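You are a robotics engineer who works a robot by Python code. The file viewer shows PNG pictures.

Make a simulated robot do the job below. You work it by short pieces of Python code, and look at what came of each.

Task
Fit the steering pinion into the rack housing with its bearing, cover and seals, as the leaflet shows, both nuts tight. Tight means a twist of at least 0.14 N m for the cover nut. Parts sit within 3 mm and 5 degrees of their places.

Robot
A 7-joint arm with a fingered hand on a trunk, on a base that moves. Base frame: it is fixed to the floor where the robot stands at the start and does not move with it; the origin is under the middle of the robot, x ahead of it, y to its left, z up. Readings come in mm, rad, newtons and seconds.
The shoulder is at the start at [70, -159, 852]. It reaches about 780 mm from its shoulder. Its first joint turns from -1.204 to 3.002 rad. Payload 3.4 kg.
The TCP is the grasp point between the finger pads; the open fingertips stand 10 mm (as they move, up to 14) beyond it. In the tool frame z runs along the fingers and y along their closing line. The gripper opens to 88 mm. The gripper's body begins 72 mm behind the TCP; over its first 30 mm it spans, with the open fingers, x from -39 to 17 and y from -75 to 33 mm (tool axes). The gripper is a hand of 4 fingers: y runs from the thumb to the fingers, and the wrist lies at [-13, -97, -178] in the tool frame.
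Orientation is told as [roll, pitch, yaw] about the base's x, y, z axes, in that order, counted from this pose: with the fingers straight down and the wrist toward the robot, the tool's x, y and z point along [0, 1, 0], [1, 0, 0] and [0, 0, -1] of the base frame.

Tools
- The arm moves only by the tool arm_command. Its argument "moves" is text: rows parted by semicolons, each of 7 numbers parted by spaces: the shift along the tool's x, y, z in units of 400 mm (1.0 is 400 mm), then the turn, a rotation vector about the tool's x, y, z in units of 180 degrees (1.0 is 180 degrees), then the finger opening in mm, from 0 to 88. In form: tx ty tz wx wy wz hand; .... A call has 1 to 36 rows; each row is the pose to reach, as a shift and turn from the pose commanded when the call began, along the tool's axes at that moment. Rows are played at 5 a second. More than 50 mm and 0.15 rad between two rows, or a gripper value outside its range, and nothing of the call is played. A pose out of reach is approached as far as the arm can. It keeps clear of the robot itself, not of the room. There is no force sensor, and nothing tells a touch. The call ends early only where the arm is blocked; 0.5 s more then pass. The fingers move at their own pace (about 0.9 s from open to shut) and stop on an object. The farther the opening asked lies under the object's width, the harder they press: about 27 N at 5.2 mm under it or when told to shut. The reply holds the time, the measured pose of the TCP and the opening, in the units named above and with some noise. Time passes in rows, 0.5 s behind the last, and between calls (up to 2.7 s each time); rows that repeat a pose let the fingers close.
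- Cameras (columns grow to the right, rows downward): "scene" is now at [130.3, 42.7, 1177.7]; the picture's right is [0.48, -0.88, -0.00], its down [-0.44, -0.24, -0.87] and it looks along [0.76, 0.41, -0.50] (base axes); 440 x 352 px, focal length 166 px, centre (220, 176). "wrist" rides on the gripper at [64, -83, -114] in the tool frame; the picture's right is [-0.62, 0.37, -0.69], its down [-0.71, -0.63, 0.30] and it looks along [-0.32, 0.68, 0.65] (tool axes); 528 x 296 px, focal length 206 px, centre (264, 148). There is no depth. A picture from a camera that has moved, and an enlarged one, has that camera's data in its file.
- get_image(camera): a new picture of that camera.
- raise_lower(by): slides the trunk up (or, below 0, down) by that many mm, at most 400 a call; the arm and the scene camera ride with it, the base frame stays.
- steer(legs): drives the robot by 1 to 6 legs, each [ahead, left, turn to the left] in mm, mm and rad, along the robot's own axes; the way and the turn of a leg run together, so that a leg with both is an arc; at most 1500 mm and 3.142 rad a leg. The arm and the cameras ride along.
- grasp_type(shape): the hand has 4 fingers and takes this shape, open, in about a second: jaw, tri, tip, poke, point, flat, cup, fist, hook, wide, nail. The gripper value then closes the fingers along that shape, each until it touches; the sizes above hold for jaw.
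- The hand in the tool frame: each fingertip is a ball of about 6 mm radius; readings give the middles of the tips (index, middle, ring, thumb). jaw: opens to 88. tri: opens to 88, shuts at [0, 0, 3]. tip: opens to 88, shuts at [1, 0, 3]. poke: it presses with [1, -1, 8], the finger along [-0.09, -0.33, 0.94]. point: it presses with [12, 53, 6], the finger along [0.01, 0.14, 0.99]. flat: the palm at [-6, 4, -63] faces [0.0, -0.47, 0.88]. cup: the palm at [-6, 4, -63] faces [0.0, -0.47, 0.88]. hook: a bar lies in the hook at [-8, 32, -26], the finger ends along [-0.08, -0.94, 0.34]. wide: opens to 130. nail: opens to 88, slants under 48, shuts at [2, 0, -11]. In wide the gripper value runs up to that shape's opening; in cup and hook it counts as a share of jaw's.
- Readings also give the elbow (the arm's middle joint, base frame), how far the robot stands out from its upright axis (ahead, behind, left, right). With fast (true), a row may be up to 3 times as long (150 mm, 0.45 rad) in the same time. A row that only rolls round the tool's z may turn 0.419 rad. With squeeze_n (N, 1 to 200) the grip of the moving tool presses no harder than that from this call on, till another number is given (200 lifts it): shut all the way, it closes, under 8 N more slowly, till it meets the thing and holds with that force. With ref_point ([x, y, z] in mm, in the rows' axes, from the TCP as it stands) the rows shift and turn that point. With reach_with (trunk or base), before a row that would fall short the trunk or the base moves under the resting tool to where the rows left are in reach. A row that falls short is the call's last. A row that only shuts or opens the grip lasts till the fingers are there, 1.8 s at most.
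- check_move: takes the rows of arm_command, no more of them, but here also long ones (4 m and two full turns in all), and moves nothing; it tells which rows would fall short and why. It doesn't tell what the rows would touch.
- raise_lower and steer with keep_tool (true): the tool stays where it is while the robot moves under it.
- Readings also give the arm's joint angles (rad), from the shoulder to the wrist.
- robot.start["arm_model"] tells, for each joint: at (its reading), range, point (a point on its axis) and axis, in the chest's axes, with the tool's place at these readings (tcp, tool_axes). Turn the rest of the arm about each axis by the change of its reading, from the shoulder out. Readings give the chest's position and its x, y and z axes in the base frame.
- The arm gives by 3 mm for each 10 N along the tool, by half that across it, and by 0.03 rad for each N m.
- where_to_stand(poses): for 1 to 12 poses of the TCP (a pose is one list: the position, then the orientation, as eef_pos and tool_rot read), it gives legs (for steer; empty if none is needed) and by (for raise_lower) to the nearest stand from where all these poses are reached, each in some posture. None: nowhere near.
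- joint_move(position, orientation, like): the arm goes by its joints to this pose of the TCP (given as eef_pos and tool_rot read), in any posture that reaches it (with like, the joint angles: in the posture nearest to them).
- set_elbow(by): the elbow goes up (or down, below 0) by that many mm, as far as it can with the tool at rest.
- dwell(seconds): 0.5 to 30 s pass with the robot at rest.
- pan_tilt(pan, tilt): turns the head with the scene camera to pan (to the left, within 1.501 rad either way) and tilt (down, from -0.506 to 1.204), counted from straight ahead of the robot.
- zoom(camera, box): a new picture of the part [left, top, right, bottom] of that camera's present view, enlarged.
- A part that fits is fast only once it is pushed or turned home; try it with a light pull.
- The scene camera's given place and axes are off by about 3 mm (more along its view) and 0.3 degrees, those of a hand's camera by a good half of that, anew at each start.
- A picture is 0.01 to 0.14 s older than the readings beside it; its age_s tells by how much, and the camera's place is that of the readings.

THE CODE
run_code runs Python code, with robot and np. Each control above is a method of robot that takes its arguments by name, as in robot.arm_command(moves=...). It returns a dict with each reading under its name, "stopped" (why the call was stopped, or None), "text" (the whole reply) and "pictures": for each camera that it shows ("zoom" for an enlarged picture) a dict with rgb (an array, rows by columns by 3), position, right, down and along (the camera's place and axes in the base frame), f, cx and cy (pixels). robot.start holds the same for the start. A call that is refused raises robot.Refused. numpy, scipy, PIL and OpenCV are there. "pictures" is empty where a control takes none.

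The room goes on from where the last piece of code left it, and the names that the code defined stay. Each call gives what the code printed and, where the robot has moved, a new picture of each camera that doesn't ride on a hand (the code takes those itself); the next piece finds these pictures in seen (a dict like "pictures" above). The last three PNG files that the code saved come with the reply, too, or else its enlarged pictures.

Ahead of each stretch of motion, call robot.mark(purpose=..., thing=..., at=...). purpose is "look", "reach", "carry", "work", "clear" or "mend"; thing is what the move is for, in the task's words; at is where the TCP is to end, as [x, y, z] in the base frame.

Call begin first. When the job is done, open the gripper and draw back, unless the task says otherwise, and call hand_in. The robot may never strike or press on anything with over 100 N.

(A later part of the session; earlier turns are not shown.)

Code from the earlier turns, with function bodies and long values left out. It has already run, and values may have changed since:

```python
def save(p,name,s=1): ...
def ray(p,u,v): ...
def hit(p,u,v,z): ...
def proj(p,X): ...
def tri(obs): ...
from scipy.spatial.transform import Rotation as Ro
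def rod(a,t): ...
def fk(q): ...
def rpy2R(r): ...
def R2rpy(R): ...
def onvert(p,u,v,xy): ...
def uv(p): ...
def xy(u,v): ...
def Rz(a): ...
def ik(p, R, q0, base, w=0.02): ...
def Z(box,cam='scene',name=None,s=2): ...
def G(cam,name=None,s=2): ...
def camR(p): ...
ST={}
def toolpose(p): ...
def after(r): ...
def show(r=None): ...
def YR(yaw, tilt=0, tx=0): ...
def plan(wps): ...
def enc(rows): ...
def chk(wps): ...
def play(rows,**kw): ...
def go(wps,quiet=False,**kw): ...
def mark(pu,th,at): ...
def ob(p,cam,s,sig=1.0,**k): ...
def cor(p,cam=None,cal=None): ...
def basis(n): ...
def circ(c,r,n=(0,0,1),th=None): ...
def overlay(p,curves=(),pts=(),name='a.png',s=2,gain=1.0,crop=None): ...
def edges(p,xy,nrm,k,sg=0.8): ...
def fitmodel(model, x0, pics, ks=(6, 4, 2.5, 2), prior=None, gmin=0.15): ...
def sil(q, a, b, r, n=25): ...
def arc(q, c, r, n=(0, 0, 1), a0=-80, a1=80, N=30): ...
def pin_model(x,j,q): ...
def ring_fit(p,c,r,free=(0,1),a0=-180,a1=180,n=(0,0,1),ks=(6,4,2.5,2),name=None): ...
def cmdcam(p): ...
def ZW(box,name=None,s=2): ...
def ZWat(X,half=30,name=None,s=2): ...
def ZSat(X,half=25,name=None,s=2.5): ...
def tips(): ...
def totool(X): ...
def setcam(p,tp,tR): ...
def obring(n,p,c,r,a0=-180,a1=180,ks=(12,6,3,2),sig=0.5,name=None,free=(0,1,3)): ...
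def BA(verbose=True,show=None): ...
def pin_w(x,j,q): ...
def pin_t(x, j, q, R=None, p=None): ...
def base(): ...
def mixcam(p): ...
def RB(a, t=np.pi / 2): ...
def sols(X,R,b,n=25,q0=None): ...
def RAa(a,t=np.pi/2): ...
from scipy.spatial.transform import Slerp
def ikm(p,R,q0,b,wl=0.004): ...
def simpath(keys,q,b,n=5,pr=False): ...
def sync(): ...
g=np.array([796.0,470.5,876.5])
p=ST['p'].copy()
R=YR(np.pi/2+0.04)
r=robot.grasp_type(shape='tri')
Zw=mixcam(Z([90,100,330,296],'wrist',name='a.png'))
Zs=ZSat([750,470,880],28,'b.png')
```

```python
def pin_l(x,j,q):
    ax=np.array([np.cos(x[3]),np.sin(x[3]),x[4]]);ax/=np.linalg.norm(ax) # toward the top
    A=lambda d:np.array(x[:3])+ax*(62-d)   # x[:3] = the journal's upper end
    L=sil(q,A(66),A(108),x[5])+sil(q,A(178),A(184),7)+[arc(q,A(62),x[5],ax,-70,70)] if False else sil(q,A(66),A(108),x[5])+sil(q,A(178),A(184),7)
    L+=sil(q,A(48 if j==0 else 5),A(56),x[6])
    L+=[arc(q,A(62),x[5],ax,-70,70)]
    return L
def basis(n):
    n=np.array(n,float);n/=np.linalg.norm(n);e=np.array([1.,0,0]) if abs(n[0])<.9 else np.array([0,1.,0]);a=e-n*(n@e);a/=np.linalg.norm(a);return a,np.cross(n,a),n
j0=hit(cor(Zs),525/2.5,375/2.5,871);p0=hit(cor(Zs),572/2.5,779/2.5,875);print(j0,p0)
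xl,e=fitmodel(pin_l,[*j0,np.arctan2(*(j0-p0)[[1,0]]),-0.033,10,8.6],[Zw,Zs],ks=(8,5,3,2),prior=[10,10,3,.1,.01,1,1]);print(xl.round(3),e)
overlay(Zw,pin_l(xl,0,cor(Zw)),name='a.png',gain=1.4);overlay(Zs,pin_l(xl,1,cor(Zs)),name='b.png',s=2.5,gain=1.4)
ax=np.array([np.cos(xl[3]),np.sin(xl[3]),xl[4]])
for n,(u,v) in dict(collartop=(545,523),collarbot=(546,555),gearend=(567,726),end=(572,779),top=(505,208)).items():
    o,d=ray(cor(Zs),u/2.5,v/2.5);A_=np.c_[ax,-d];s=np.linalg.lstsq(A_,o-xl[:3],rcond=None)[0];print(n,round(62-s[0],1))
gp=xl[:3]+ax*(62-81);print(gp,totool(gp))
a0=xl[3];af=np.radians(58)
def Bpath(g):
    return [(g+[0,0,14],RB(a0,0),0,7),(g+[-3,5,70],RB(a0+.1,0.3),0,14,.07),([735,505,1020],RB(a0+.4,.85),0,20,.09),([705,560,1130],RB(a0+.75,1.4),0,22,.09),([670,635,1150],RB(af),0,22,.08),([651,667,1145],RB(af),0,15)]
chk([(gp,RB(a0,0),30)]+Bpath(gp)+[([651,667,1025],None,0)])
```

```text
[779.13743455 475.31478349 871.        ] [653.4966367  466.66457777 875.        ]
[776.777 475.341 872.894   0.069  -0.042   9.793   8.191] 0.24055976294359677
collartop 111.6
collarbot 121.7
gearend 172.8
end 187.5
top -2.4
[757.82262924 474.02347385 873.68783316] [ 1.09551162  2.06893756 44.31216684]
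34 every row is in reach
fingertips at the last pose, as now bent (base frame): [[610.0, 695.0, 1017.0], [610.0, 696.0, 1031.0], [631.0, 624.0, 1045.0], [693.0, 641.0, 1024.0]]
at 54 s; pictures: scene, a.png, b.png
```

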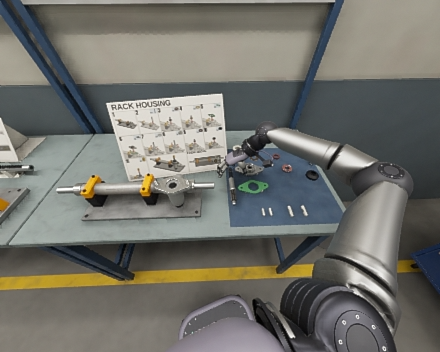

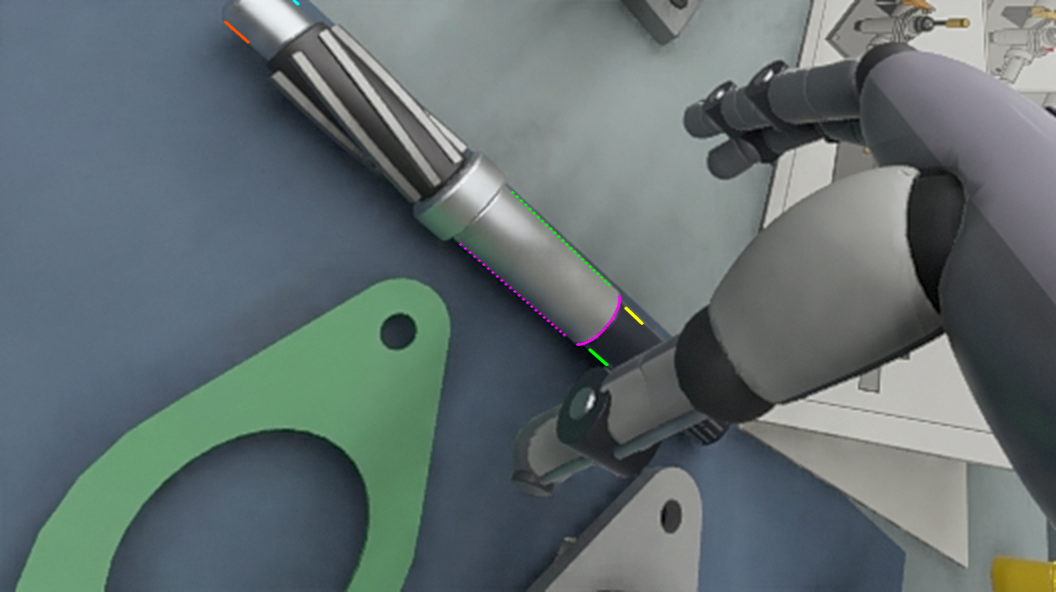

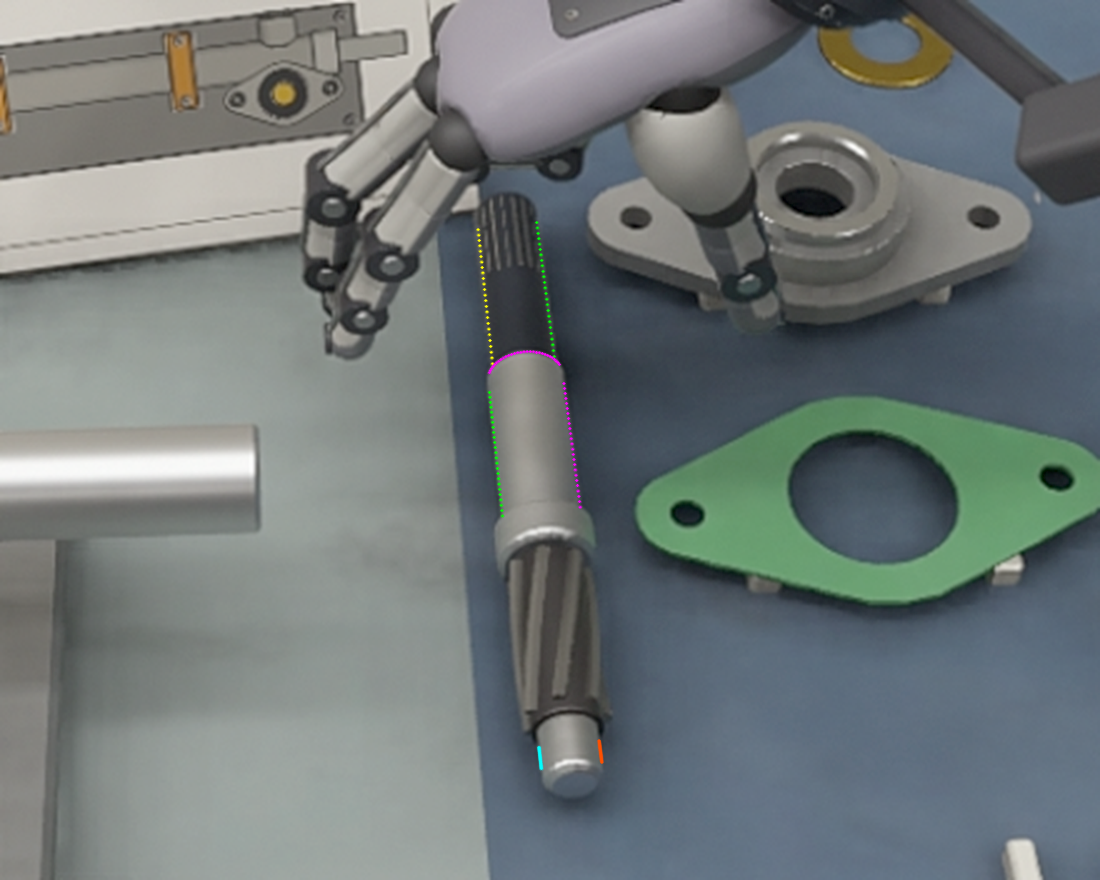

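```python
g=np.array([gp[0]+0.3,gp[1]-0.3,873.8]);R=RB(a0,0)
go([(g+[0,0,16],R,42,15),(g,R,36,6),(g,R,36),(g,R,0)],squeeze_n=22)
Zw=ZW([130,100,330,250],'a.png')
mark('carry','steering pinion',[651,667,1025])
go([(g+[0,0,18],R,0,6),(None,None,0),(None,None,0)])
Zw=ZW([130,100,330,250],'b.png');Zs=ZSat([750,470,890],28,'c.png')
```

```text
t 59.6 stop None eef [758.1, 473.1, 873.2] [0.002, 0.001, 1.636] cam-derived [757.8 475.1 874.8] [0.0022 0.0026 1.6369] 
 cmd [758.1 473.7 873.8] [0.     0.     1.6402] w 10.9 [[8.7, 8.1, 2.4], [-4.3, 8.8, 3.2], [-21.3, -5.9, -50.8], [-0.1, -17.1, 1.1]] 
 q [1.78, 1.11, 1.141, 1.545, -0.887, -0.962, -1.101] elbow [554.1, 200.4, 1116.5] chest z 1100.0
t 60.7 stop None eef [758.3, 474.4, 892.1] [-0.002, 0.001, 1.637] cam-derived [759.5 473.3 892.7] [-0.0028  0.002   1.6372] 
 cmd [758.1 473.7 891.8] [0.     0.     1.6402] w 11.0 [[6.4, 9.8, 3.6], [-4.3, 8.8, 3.2], [-21.2, -4.3, -55.1], [-0.1, -17.1, 1.1]] 
 q [1.824, 1.121, 1.143, 1.557, -0.89, -0.995, -1.075] elbow [552.1, 197.2, 1124.3] chest z 1100.0
at 61 s; pictures: scene, a.png, b.png, c.png
```

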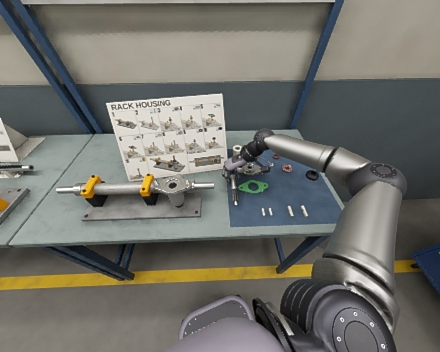

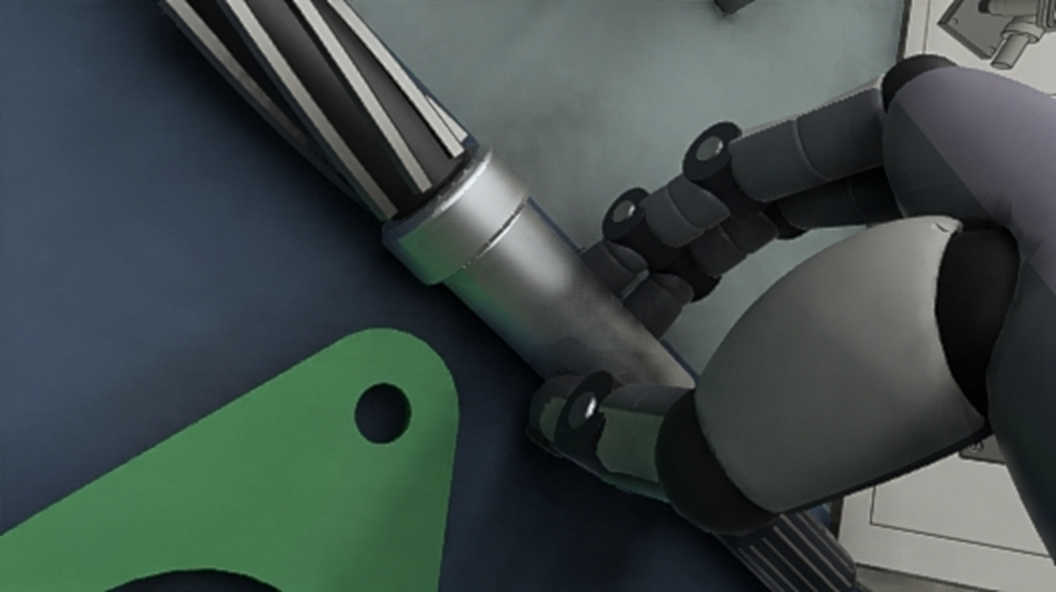

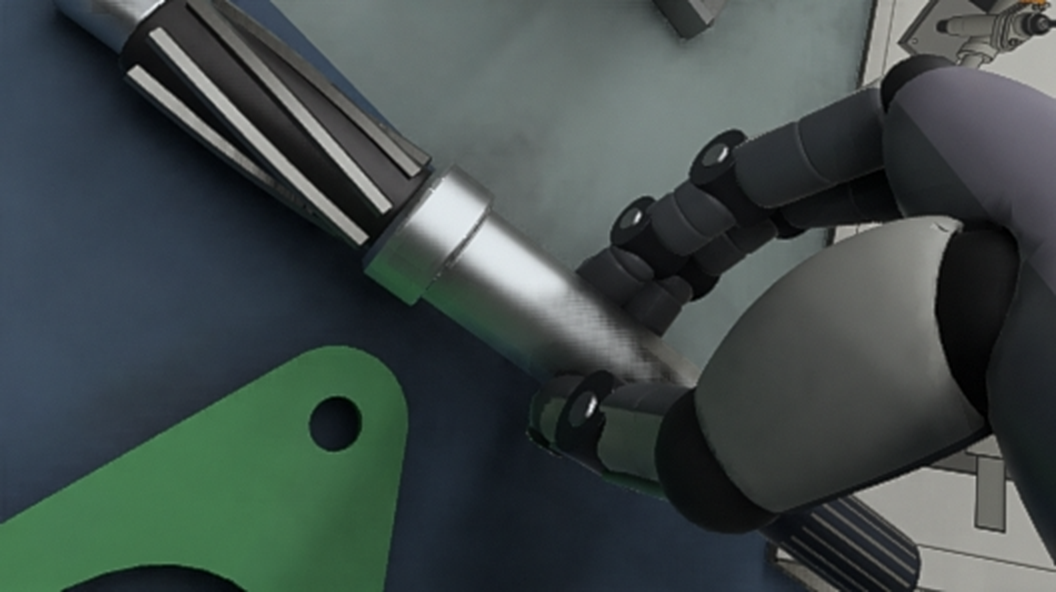

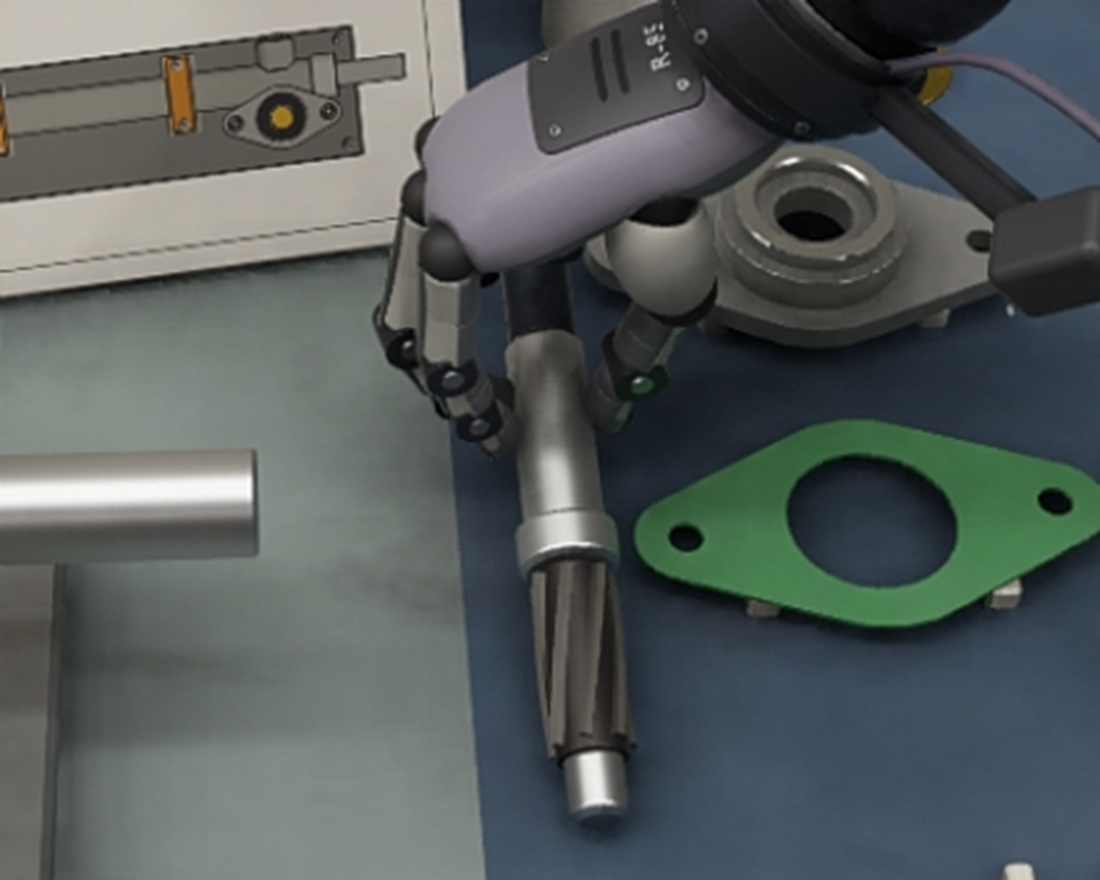

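```python
def pin_h(x,j,q,R=None,p=None):
    # crosswise in the hand: x=[d at tool x=0, y, z, dy/dx, dz/dx]
    R=ST['R'];p=ST['p'];ax=np.array([1,x[3],x[4]]);ax/=np.linalg.norm(ax)
    A=lambda d:p+R@(np.array([0,x[1],x[2]])+ax*(d-x[0]));n=R@ax
    L=sil(q,A(96),A(110),9.9)+sil(q,A(114),A(120),12.4)+[arc(q,A(112.3),12.4,n,-60,60)]
    if j==1: L+=sil(q,A(176),A(184),7)
    return L
def pinA(x,d):
    ax=np.array([1,x[3],x[4]]);ax/=np.linalg.norm(ax);return np.array([0,x[1],x[2]])+ax*(d-x[0])
xh,e=fitmodel(pin_h,[81,-4,0,0,0.2],[Zw,Zs],ks=(16,10,6,3,2),prior=[5,5,5,.1,.1]);print(xh.round(3),e)
overlay(Zw,pin_h(xh,0,cor(Zw)),tips(),name='a.png',gain=1.4);overlay(Zs,pin_h(xh,1,cor(Zs)),tips(),name='b.png',s=2.5,gain=1.4)
print(ST['p']+ST['R']@pinA(xh,187))
```

```text
[79.176 -4.22   1.552 -0.03   0.225] 0.2488584325593282
[653.73140389 459.12092049 866.60073227]
at 61 s; pictures: a.png, b.png
```

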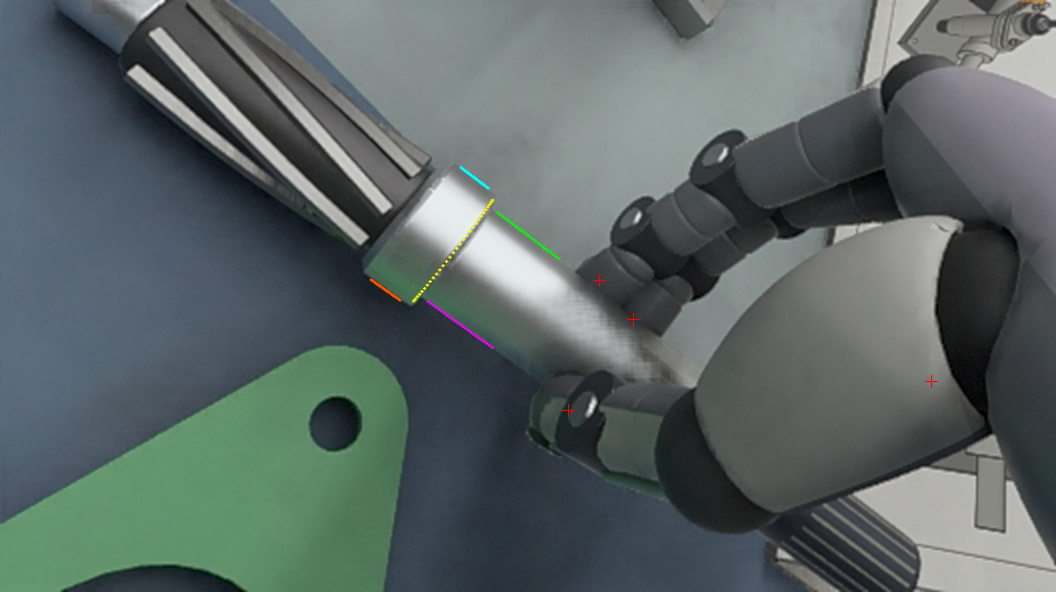

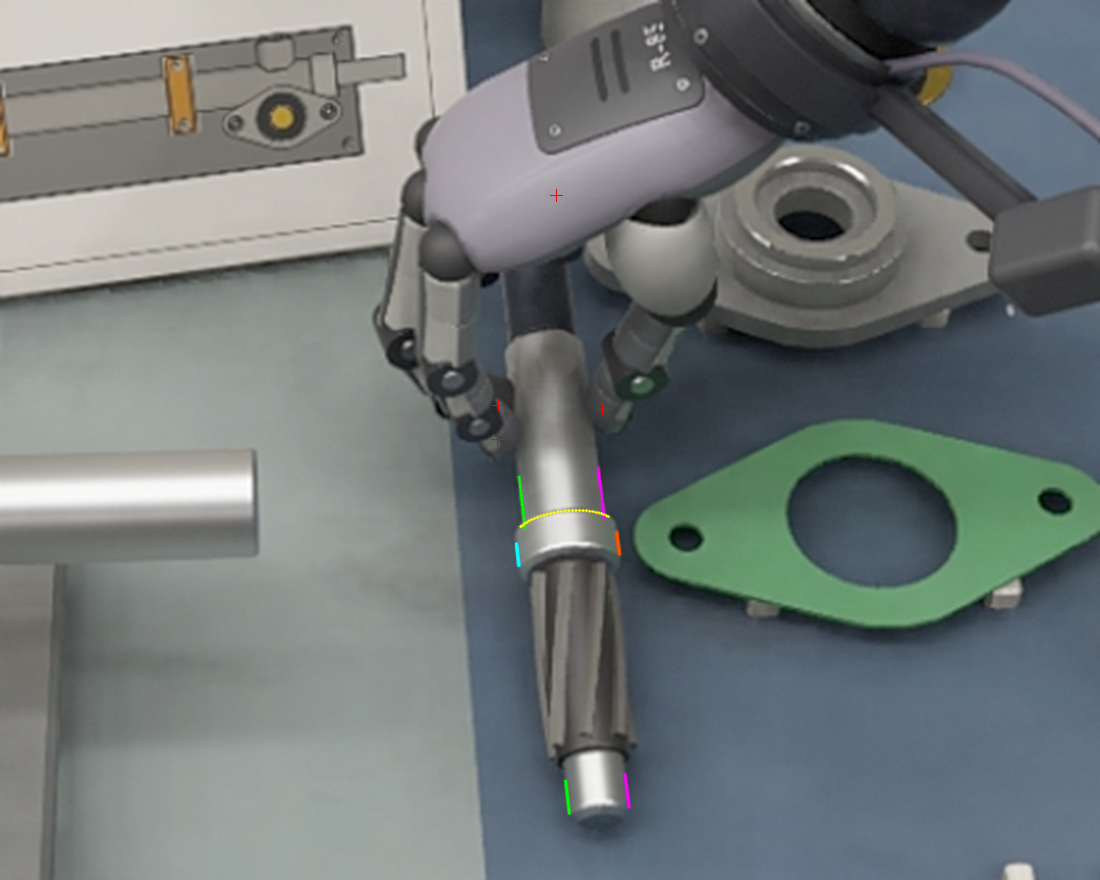

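```python
Rs=ST['R'].copy();gpt=pinA(xh,xh[0]);G0=ST['p']+Rs@gpt
axw=Rs@np.array([1,xh[3],xh[4]]);axw/=np.linalg.norm(axw);t0=np.arcsin(-axw[2]);k=np.cross(axw,[0,0,-1.]);k/=np.linalg.norm(k)
zl=G0[2]-(107.8*np.sin(t0)+7*np.cos(t0));print(np.degrees(t0),zl)
wp=[]
for f in np.linspace(0,1,14)[1:]:
    t=t0+(np.pi/2-t0)*f;R=Rz(0.25*f*f)@rod(k,t-t0)@Rs
    Gp=np.array([G0[0]+4*f,G0[1]+8*f,zl+107.8*np.sin(t)+7*np.cos(t)+4*f**4])
    wp.append((Gp-R@gpt,R,0))
print(wp[-1][0],wp[-1][1].round(2))
t=chk(wp)
if 'every row' in t:
    go(wp)
    Zw=ZW([100,30,330,250],'a.png');Zs=ZSat([760,480,950],36,'b.png')
```

```text
12.668811451591734 859.7763377799859
[759.57588893 480.96921373 972.03825368] [[-0.22 -0.34  0.92]
 [-0.05  0.94  0.33]
 [-0.98  0.03 -0.22]]
13 every row is in reach
fingertips at the last pose, as now bent (base frame): [[757.0, 490.0, 964.0], [760.0, 491.0, 975.0], [715.0, 460.0, 1004.0], [767.0, 466.0, 970.0]]
t 64.7 stop None eef [759.6, 480.2, 970.6] [-1.349, -0.031, 1.913] cam-derived [758.8 480.5 972.4] [-1.3475 -0.0287  1.9137] 
 cmd [759.6 481.  972. ] [-1.3496 -0.0288  1.9133] w 10.5 [[8.6, 8.6, 3.4], [-7.1, 10.3, 4.3], [-21.2, -4.3, -55.1], [-2.3, -17.3, 2.6]] 
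 q [1.868, 1.609, 0.981, 2.183, -2.058, 0.075, -1.112] elbow [448.6, 113.4, 1091.4] chest z 1105.1
at 65 s; pictures: scene, a.png, b.png
```

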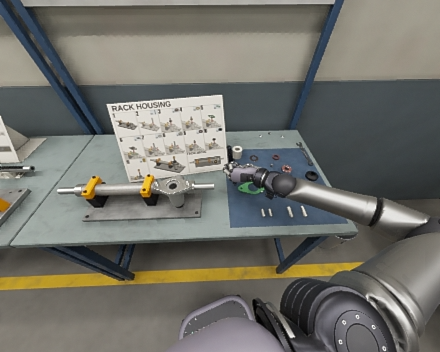

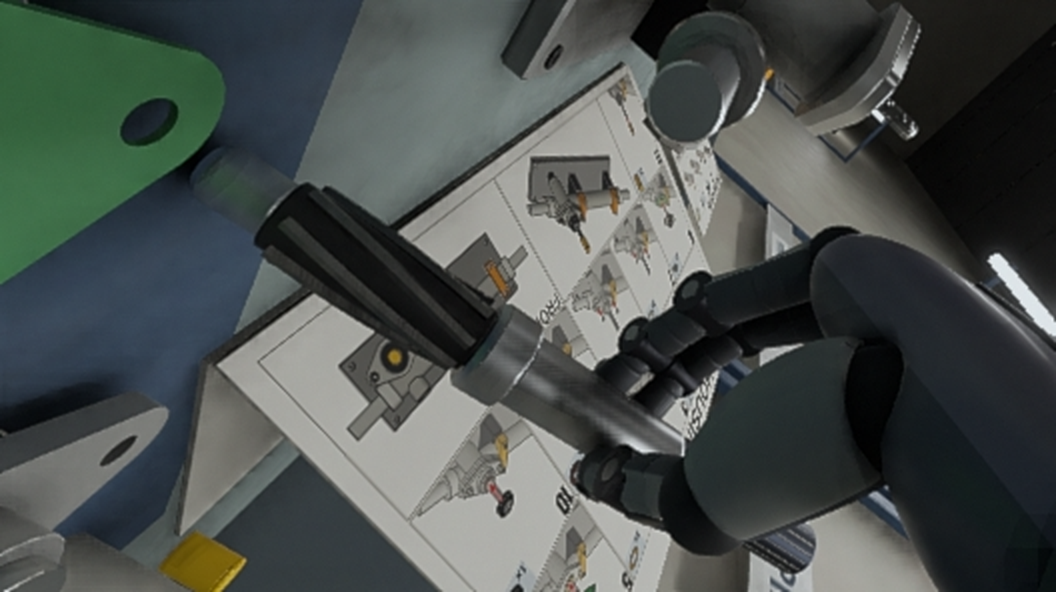

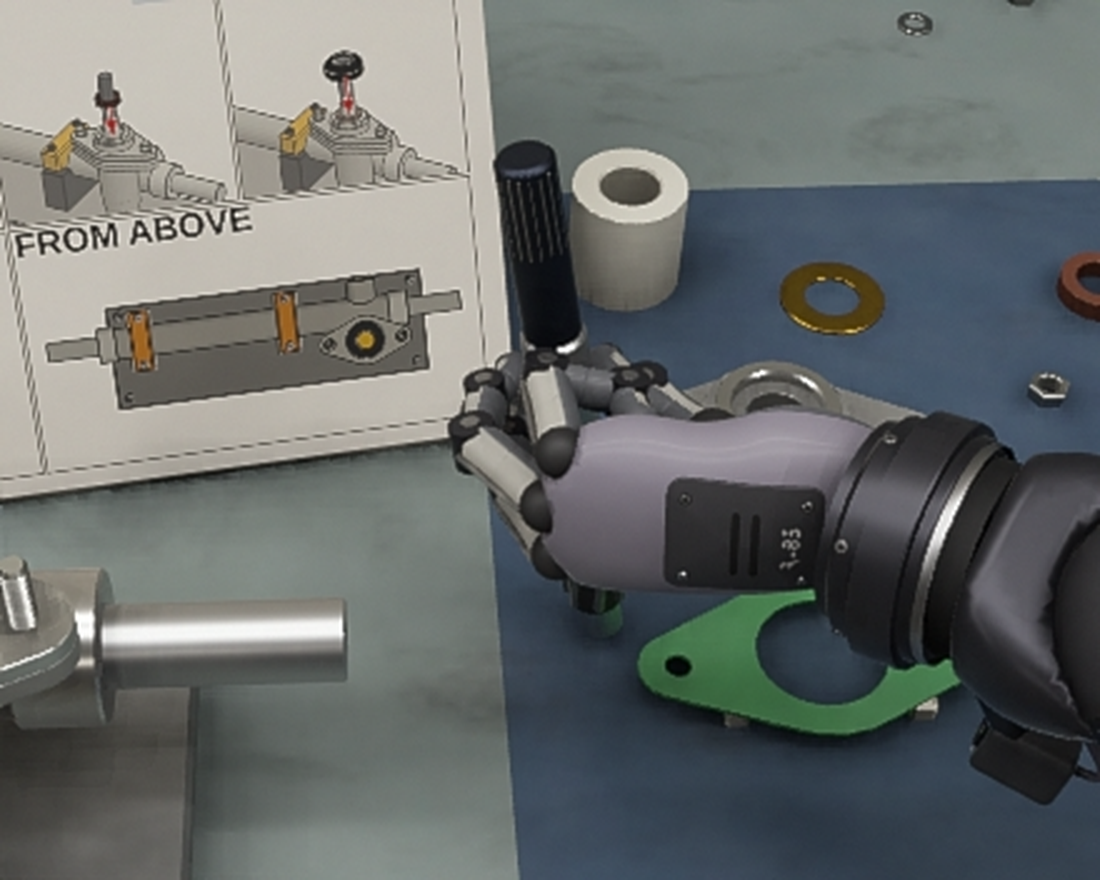

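```python
def pin_h2(x,j,q):
    R=ST['R'];p=ST['p'];ax=np.array([1,x[3],x[4]]);ax/=np.linalg.norm(ax)
    A=lambda d:p+R@(np.array([0,x[1],x[2]])+ax*(d-x[0]));n=R@ax
    if j==0: return sil(q,A(96),A(110),9.9)+sil(q,A(114),A(120),12.4)+[arc(q,A(112.3),12.4,n,-60,60)]+sil(q,A(175),A(184),7)+sil(q,A(2),A(12),8.4)
    return sil(q,A(3),A(50),8.4)+[arc(q,A(-1.5),7.7,-n,110,250)]
T=tri([(cor(Zs),526/2.5,160/2.5),(cor(Zw),800/2,553/2)]);Bt=tri([(cor(Zs),602/2.5,622/2.5),(cor(Zw),210/2,170/2)]);print(T,Bt)
a,b=totool(T[0]),totool(Bt[0]);s=(b-a)/(b-a)[0];c=a-s*a[0];print(c,s,np.linalg.norm(c-a))
xh,e=fitmodel(pin_h2,[np.linalg.norm(c-a)-2,c[1],c[2],s[1],s[2]],[Zw,Zs],ks=(10,6,3,2),prior=[5,5,5,.1,.1]);print(xh.round(3),e)
overlay(Zw,pin_h2(xh,0,cor(Zw)),tips(),name='a.png',gain=1.6);overlay(Zs,pin_h2(xh,1,cor(Zs)),tips(),name='b.png',s=2.5,gain=1.4)
print(ST['p']+ST['R']@pinA(xh,187),ST['p']+ST['R']@pinA(xh,0))
```

```text
(array([ 769.16404974,  491.04398276, 1050.46747534]), [0.16, 0.16]) (array([755.17002079, 458.9768713 , 866.4520615 ]), [0.25, 0.25])
[ 0.         -4.70162429  2.18013928] [ 1.         -0.16737009  0.09146804] 80.45883928479734
[80.005 -3.307  3.441 -0.155  0.109] 0.24215165089565838
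[757.10718973 462.53293716 865.68303117] [ 768.87607068  491.31908531 1050.07893979]
at 65 s; pictures: a.png, b.png
```

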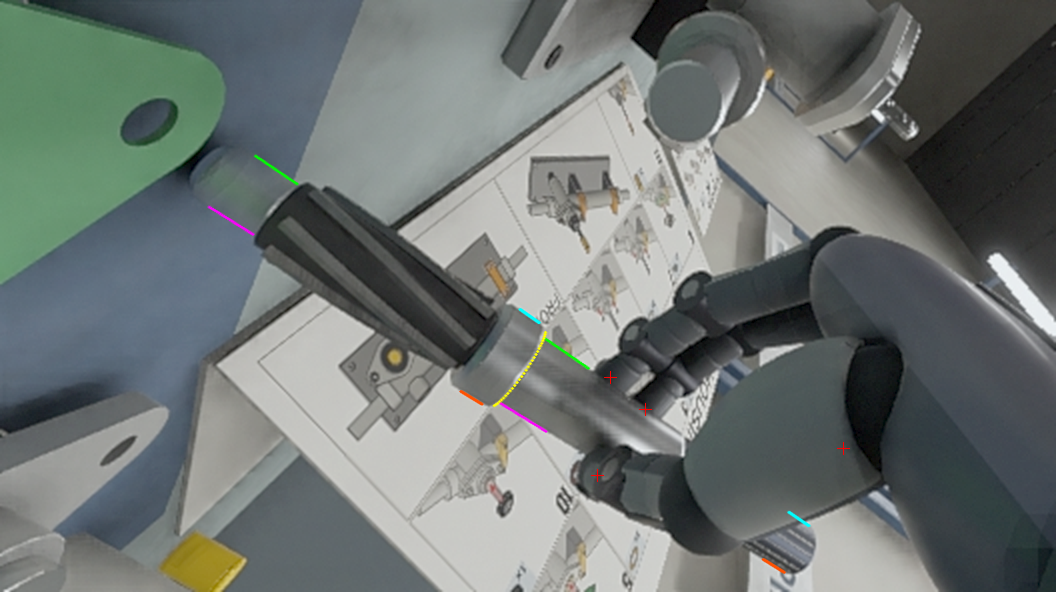

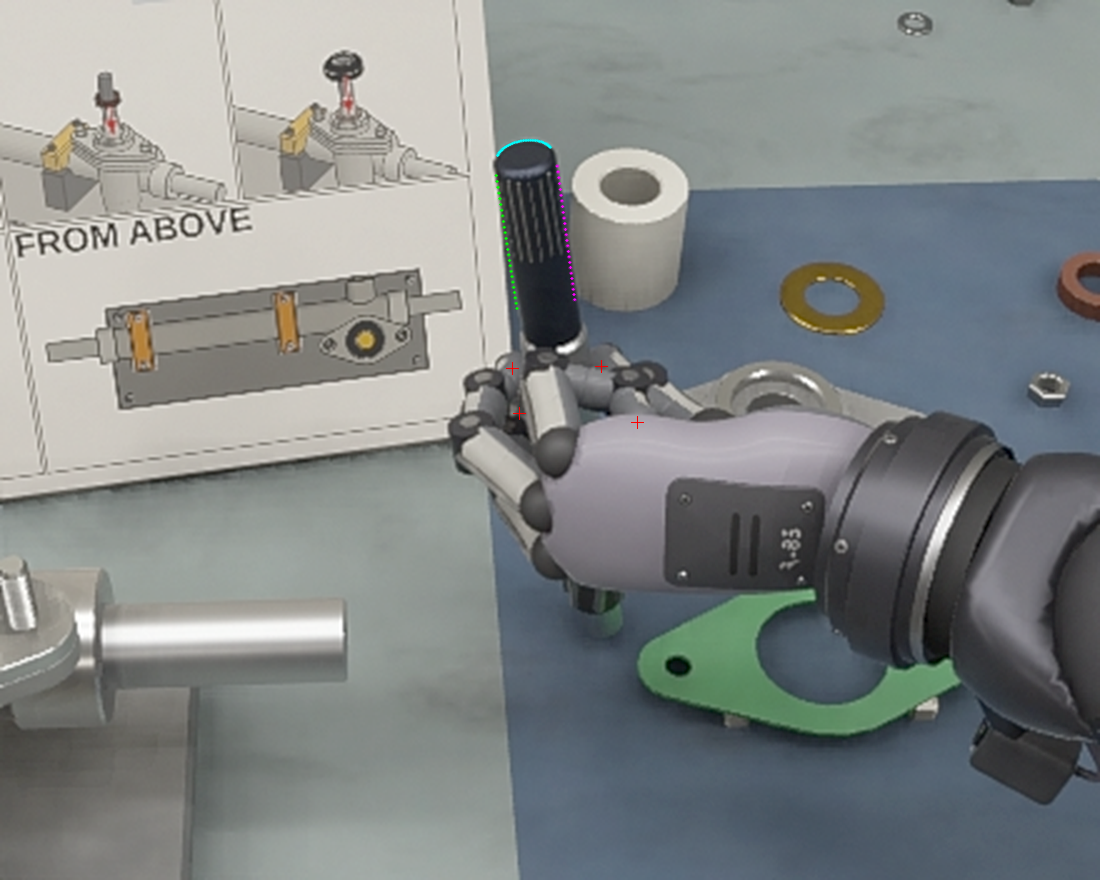

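```python
def upright(xh,yaw_extra=0):
    axw=ST['R']@np.array([1,xh[3],xh[4]]);axw/=np.linalg.norm(axw);k=np.cross(axw,[0,0,-1.]);s=np.linalg.norm(k)
    return Rz(yaw_extra)@rod(k/s,np.arcsin(s))@ST['R']
R=upright(xh,0.12);Gp=ST['p']+ST['R']@pinA(xh,xh[0])+[0,3,20]
go([(Gp-R@pinA(xh,xh[0]),R,0,6,0.05),(None,None,0),(None,None,0)])
Zw=ZW([100,30,330,250]);Zs=ZSat([760,480,975],36)
xh,e=fitmodel(pin_h2,xh,[Zw,Zs],ks=(14,10,6,3,2),prior=[5,5,5,.1,.1]);print(xh.round(3),e)
overlay(Zw,pin_h2(xh,0,cor(Zw)),tips(),name='a.png',gain=1.6);overlay(Zs,pin_h2(xh,1,cor(Zs)),tips(),name='b.png',s=2.5,gain=1.4)
print(ST['p']+ST['R']@pinA(xh,187),ST['p']+ST['R']@pinA(xh,0))
```

```text
t 66.2 stop None eef [757.7, 483.8, 992.0] [-1.462, -0.155, 2.041] cam-derived [757.4 484.  991.3] [-1.4609 -0.1553  2.042 ] 
 cmd [759.3 483.3 992.1] [-1.4621 -0.1528  2.0435] w 10.6 [[9.2, 8.7, 3.2], [-7.1, 10.3, 4.3], [-21.2, -4.3, -55.1], [-0.9, -17.1, 1.4]] 
 q [1.785, 1.602, 1.031, 2.098, -2.424, 0.356, -0.735] elbow [451.5, 113.4, 1095.2] chest z 1105.1
[77.719 -3.502  2.876 -0.06   0.102] 0.2694510063435886
[758.10871938 490.28533046 882.41616651] [ 767.21944258  475.3686051  1068.59749218]
at 66 s; pictures: scene, a.png, b.png
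```

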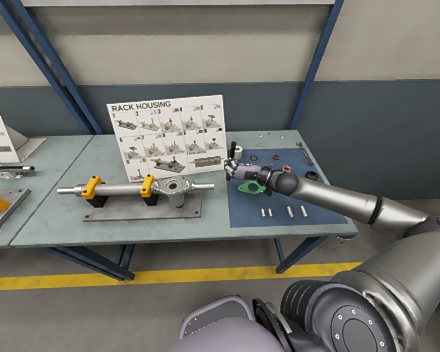

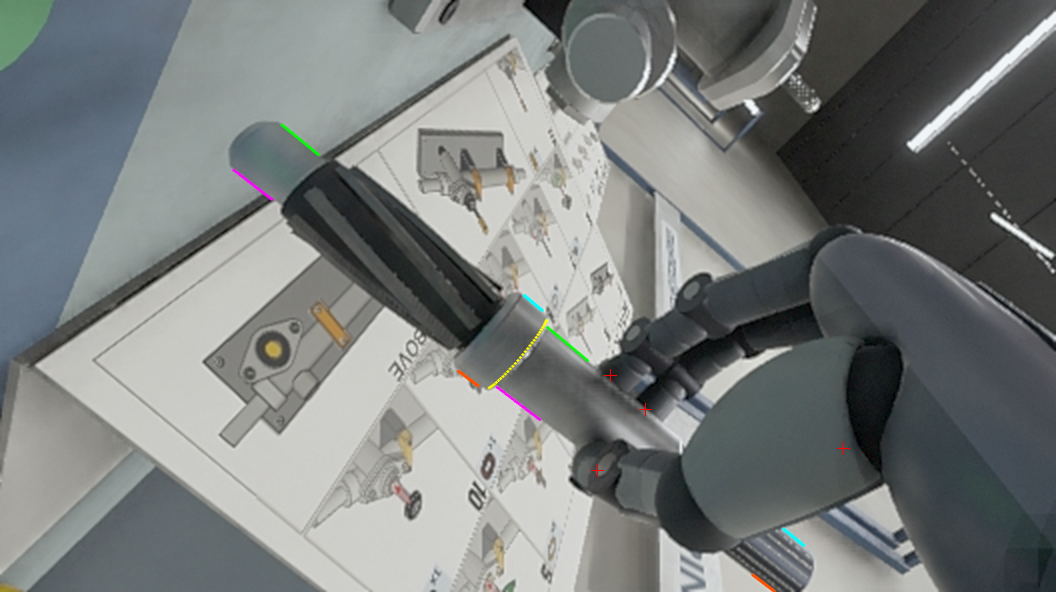

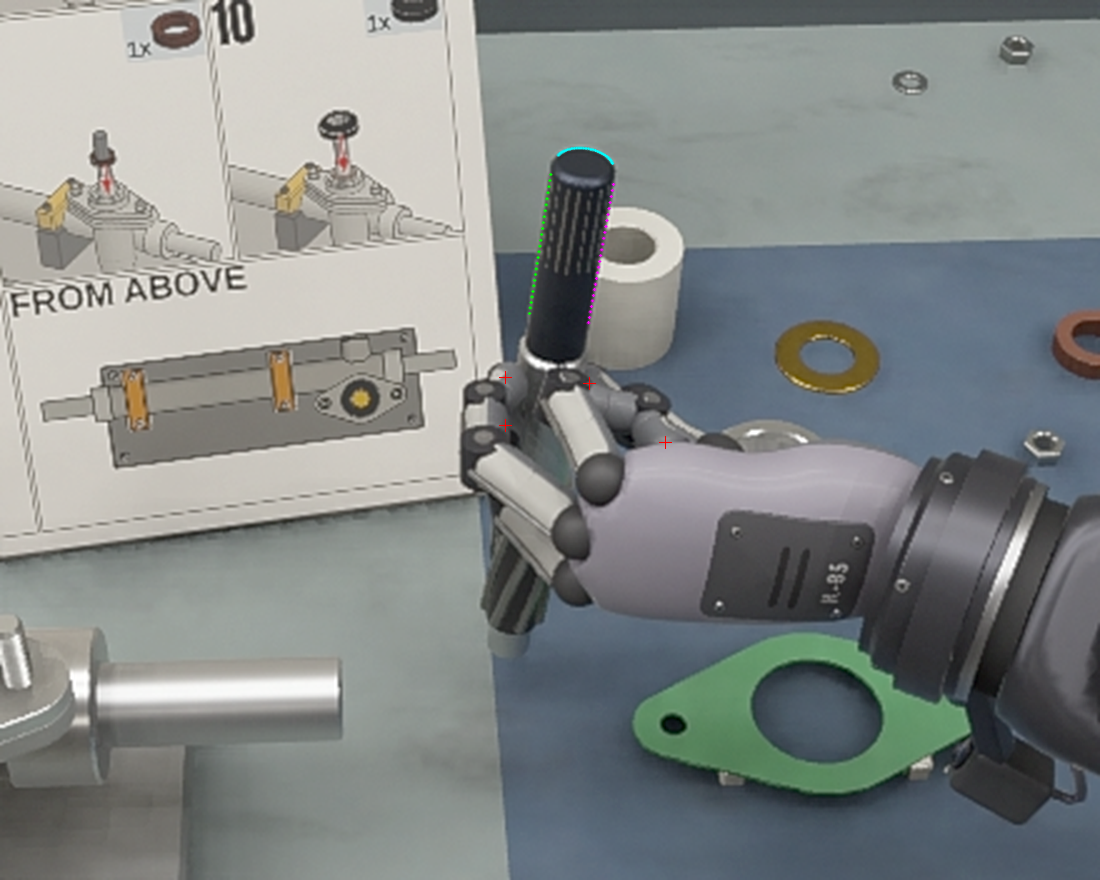

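```python
r=robot.dwell(seconds=1.0);after(r);show(r)
Zw2_=ZW([100,30,330,250]);Zs=ZSat([760,480,975],36)
x2,e=fitmodel(pin_h2,xh,[Zw2_,Zs],ks=(6,3,2),prior=[5,5,5,.1,.1]);print(xh.round(3),x2.round(3),e)
d=np.abs(Zw2_['rgb'].astype(int)-Zw['rgb'].astype(int));save(np.clip(d*4,0,255).astype(np.uint8),'a.png',2)
```

```text
t 67.2 stop None eef [757.9, 483.6, 992.2] [-1.462, -0.155, 2.039] cam-derived [757.6 483.9 991.4] [-1.461 -0.155  2.041] 
 cmd [759.3 483.3 992.1] [-1.4621 -0.1528  2.0435] w 10.6 [[9.2, 8.7, 3.2], [-7.1, 10.3, 4.3], [-21.2, -4.3, -55.1], [-0.9, -17.1, 1.4]] 
 q [1.785, 1.602, 1.031, 2.098, -2.423, 0.354, -0.735] elbow [451.5, 113.4, 1095.2] chest z 1105.1
[77.719 -3.502  2.876 -0.06   0.102] [77.911 -3.415  3.054 -0.057  0.106] 0.2544824493789392
at 67 s; pictures: scene, a.png
```

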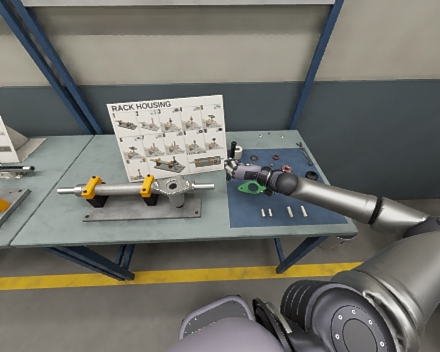

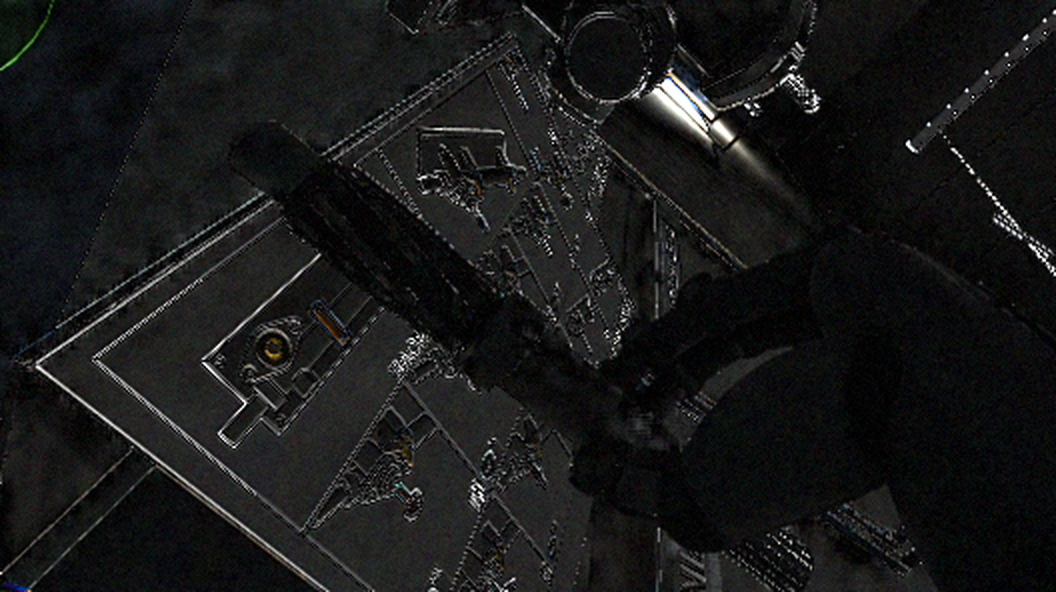

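```python
def flow(wps,v=40,a=14,w=0.13,v0=None,v1=None,rad=45):
    # smooth path through (p,R,open) with rounded corners; v: mm a row, a: change of v a row
    P=[ST['p']];Rs=[ST['R']];O=[ST['o']]
    for x in wps:
        P.append(P[-1] if x[0] is None else np.array(x[0],float));Rs.append(Rs[-1] if x[1] is None else x[1]);O.append(O[-1] if x[2] is None else x[2])
    P=np.array(P);ro=Ro.from_matrix(Rs);sc=v/w
    L=np.maximum(np.maximum(np.linalg.norm(np.diff(P,axis=0),axis=1),sc*(ro[:-1].inv()*ro[1:]).magnitude()),1e-3);S=np.r_[0,np.cumsum(L)]
    s=np.linspace(0,S[-1],600);pp=np.array([np.interp(s,S,P[:,i]) for i in range(3)]).T;qq=Slerp(S,ro)(np.clip(s,0,S[-1])).as_quat();oo=np.interp(s,S,O)
    for i in range(1,len(qq)):
        if qq[i]@qq[i-1]<0: qq[i]*=-1
    X=np.c_[pp,qq];C=np.vstack([np.zeros(7),np.cumsum(X,0)]);ds=s[1];h=min(rad,L.min()*0.5 if len(L)>1 else rad)/ds
    i=np.arange(600);hw=np.minimum(np.minimum(i,599-i),int(h));X=(C[i+hw+1]-C[i-hw])/(2*hw+1)[:,None]
    v0=a if v0 is None else v0;v1=a*0.7 if v1 is None else v1
    vv=np.minimum(v,np.minimum(np.sqrt(v0**2*.4+2*a*s),np.sqrt(v1**2*.4+2*a*(S[-1]-s))));T=np.r_[0,np.cumsum(ds/((vv[1:]+vv[:-1])/2))]
    n=max(1,int(np.ceil(T[-1])));k=np.interp(np.linspace(0,T[-1],n+1)[1:],T,i)
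    rows=[]
    for kk in k:
        j=min(int(kk),598);f=kk-j;x=X[j]*(1-f)+X[j+1]*f;rows.append((x[:3],Ro.from_quat(x[3:]).as_matrix(),float(oo[j]*(1-f)+oo[j+1]*f)))
    return rows
def chkrows(rows):
    k=max(1,int(np.ceil(len(rows)/36)));t=robot.check_move(moves=enc(rows[::-1][::k][::-1]))['text'];print(len(rows),t.split('\nfingertips')[0]);return 'every row' in t
def run(rows,**kw):
    r=play(rows,**kw);show(r);return r
xh=(xh+x2)/2
TW=np.array([650.8,666.9,991.2])
a_now=np.arctan2(ST['R'][1,2],ST['R'][0,2]);print(a_now)
Rf=upright(xh,0.85-a_now);Rm=upright(xh,0.2*(0.85-a_now));e_=pinA(xh,187)
wp=[(np.array([755,495,965])-Rm@e_,Rm,0),(np.array([715,560,1032])-upright(xh,0.6*(0.85-a_now))@e_,upright(xh,0.6*(0.85-a_now)),0),(np.array([655,660,1032])-Rf@e_,Rf,0),(TW+[0,0,13]-Rf@e_,Rf,0)]
rows=flow(wp,v=15,a=3,w=0.05)
if chkrows(rows+flow([(TW+[0,0,13]-Rf@e_,Rf,0)])[:0]+[(rows[-1][0]-[0,0,d],Rf,0) for d in (30,60,90)]):
    run(rows)
    Zw=ZW([40,0,330,250],'a.png');Zs=ZSat(TW+[0,0,80],45,'b.png')
```

```text
0.48931543724227505
30 would fall short: row 8, 9, 10, 11, 12, 13, 14, 15, 16, 17, 18, 19, 20, 21, 22, 23, 24, 25, 26, 27, 28, 29, 30 (row 8: joint 3, 5 at its end (1 is at the shoulder); short by 5.0 mm and 0.0 rad; another posture of the arm reaches the last pose; with reach_with the robot looks for a place from which the rows are in reach)
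at 67 s; pictures: scene
```

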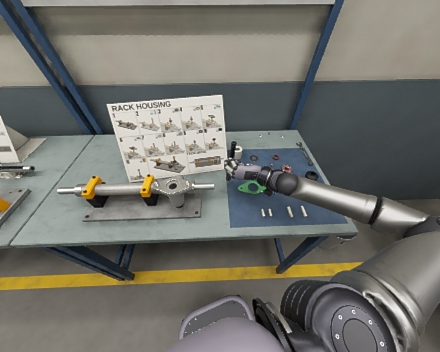

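```python
def tpath(af,f1=0.2,f2=0.6,p1=[755,495,965],p2=[715,560,1032]):
    U_=lambda f:upright(xh,f*(af-a_now))
    wp=[(np.array(p1)-U_(f1)@e_,U_(f1),0),(np.array(p2)-U_(f2)@e_,U_(f2),0),(np.array([655,660,1032])-U_(1)@e_,U_(1),0),(TW+[0,0,13]-U_(1)@e_,U_(1),0)]
    return flow(wp,v=15,a=3,w=0.05)
for af in (0.3,0.49,0.65,0.85,1.1):
    for f1,f2 in ((0,0),(0.2,0.6),(1,1)):
        rows=tpath(af,f1,f2);print(af,f1,f2,end=' ')
        ex=[(rows[-1][0]-[0,0,d],rows[-1][1],0) for d in (30,60,90)]
        t=robot.check_move(moves=enc((rows+ex)[-36:]))['text'];import re
        print(len(rows),re.sub(r'(row \d+)(, \d+)+',r'\1..',t.split('\nfingertips')[0])[:150])
```

```text
0.3 0 0 27 would fall short: row 9.. (row 9: joint 3, 5 at its end (1 is at the shoulder); short by 5.0 mm and 0.0 rad; another posture of the arm reaches the la
0.3 0.2 0.6 27 would fall short: row 10.. (row 10: joint 3, 5 at its end (1 is at the shoulder); short by 9.0 mm and 0.0 rad; another posture of the arm reaches the 
0.3 1 1 27 would fall short: row 28.. (row 28: joint 4, 5 at its end (1 is at the shoulder); short by 27.0 mm and 0.0 rad; another posture of the arm reaches the
0.49 0 0 27 would fall short: row 9.. (row 9: joint 3, 5 at its end (1 is at the shoulder); short by 5.0 mm and 0.0 rad; another posture of the arm reaches the la
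0.49 0.2 0.6 27 would fall short: row 9.. (row 9: joint 3, 5 at its end (1 is at the shoulder); short by 5.0 mm and 0.0 rad; another posture of the arm reaches the la
0.49 1 1 27 would fall short: row 9.. (row 9: joint 3, 5 at its end (1 is at the shoulder); short by 5.0 mm and 0.0 rad; another posture of the arm reaches the la
0.65 0 0 27 would fall short: row 9.. (row 9: joint 3, 5 at its end (1 is at the shoulder); short by 5.0 mm and 0.0 rad; another posture of the arm reaches the la
0.65 0.2 0.6 27 would fall short: row 9.. (row 9: joint 3, 5 at its end (1 is at the shoulder); short by 12.0 mm and 0.017 rad; another posture of the arm reaches the
0.65 1 1 27 would fall short: row 7.. (row 7: joint 3, 5 at its end (1 is at the shoulder); short by 7.0 mm and 0.017 rad; another posture of the arm reaches the 
0.85 0 0 26 would fall short: row 9.. (row 9: joint 3, 5 at its end (1 is at the shoulder); short by 8.0 mm and 0.0 rad; another posture of the arm reaches the la
0.85 0.2 0.6 27 would fall short: row 8.. (row 8: joint 3, 5 at its end (1 is at the shoulder); short by 5.0 mm and 0.0 rad; another posture of the arm reaches the la
0.85 1 1 28 would fall short: row 5.. (row 5: joint 5 at its end (1 is at the shoulder); short by 5.0 mm and 0.017 rad; another posture of the arm reaches the las
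1.1 0 0 31 would fall short: row 9.. (row 9: joint 3, 5 at its end (1 is at the shoulder); short by 8.0 mm and 0.0 rad; another posture of the arm reaches the la
1.1 0.2 0.6 26 would fall short: row 8.. (row 8: joint 3, 5 at its end (1 is at the shoulder); short by 16.0 mm and 0.035 rad; another posture of the arm reaches the
1.1 1 1 33 would fall short: row 6.. (row 6: joint 5 at its end (1 is at the shoulder); short by 5.0 mm and 0.035 rad; another posture of the arm reaches the las
at 67 s; pictures: scene
```

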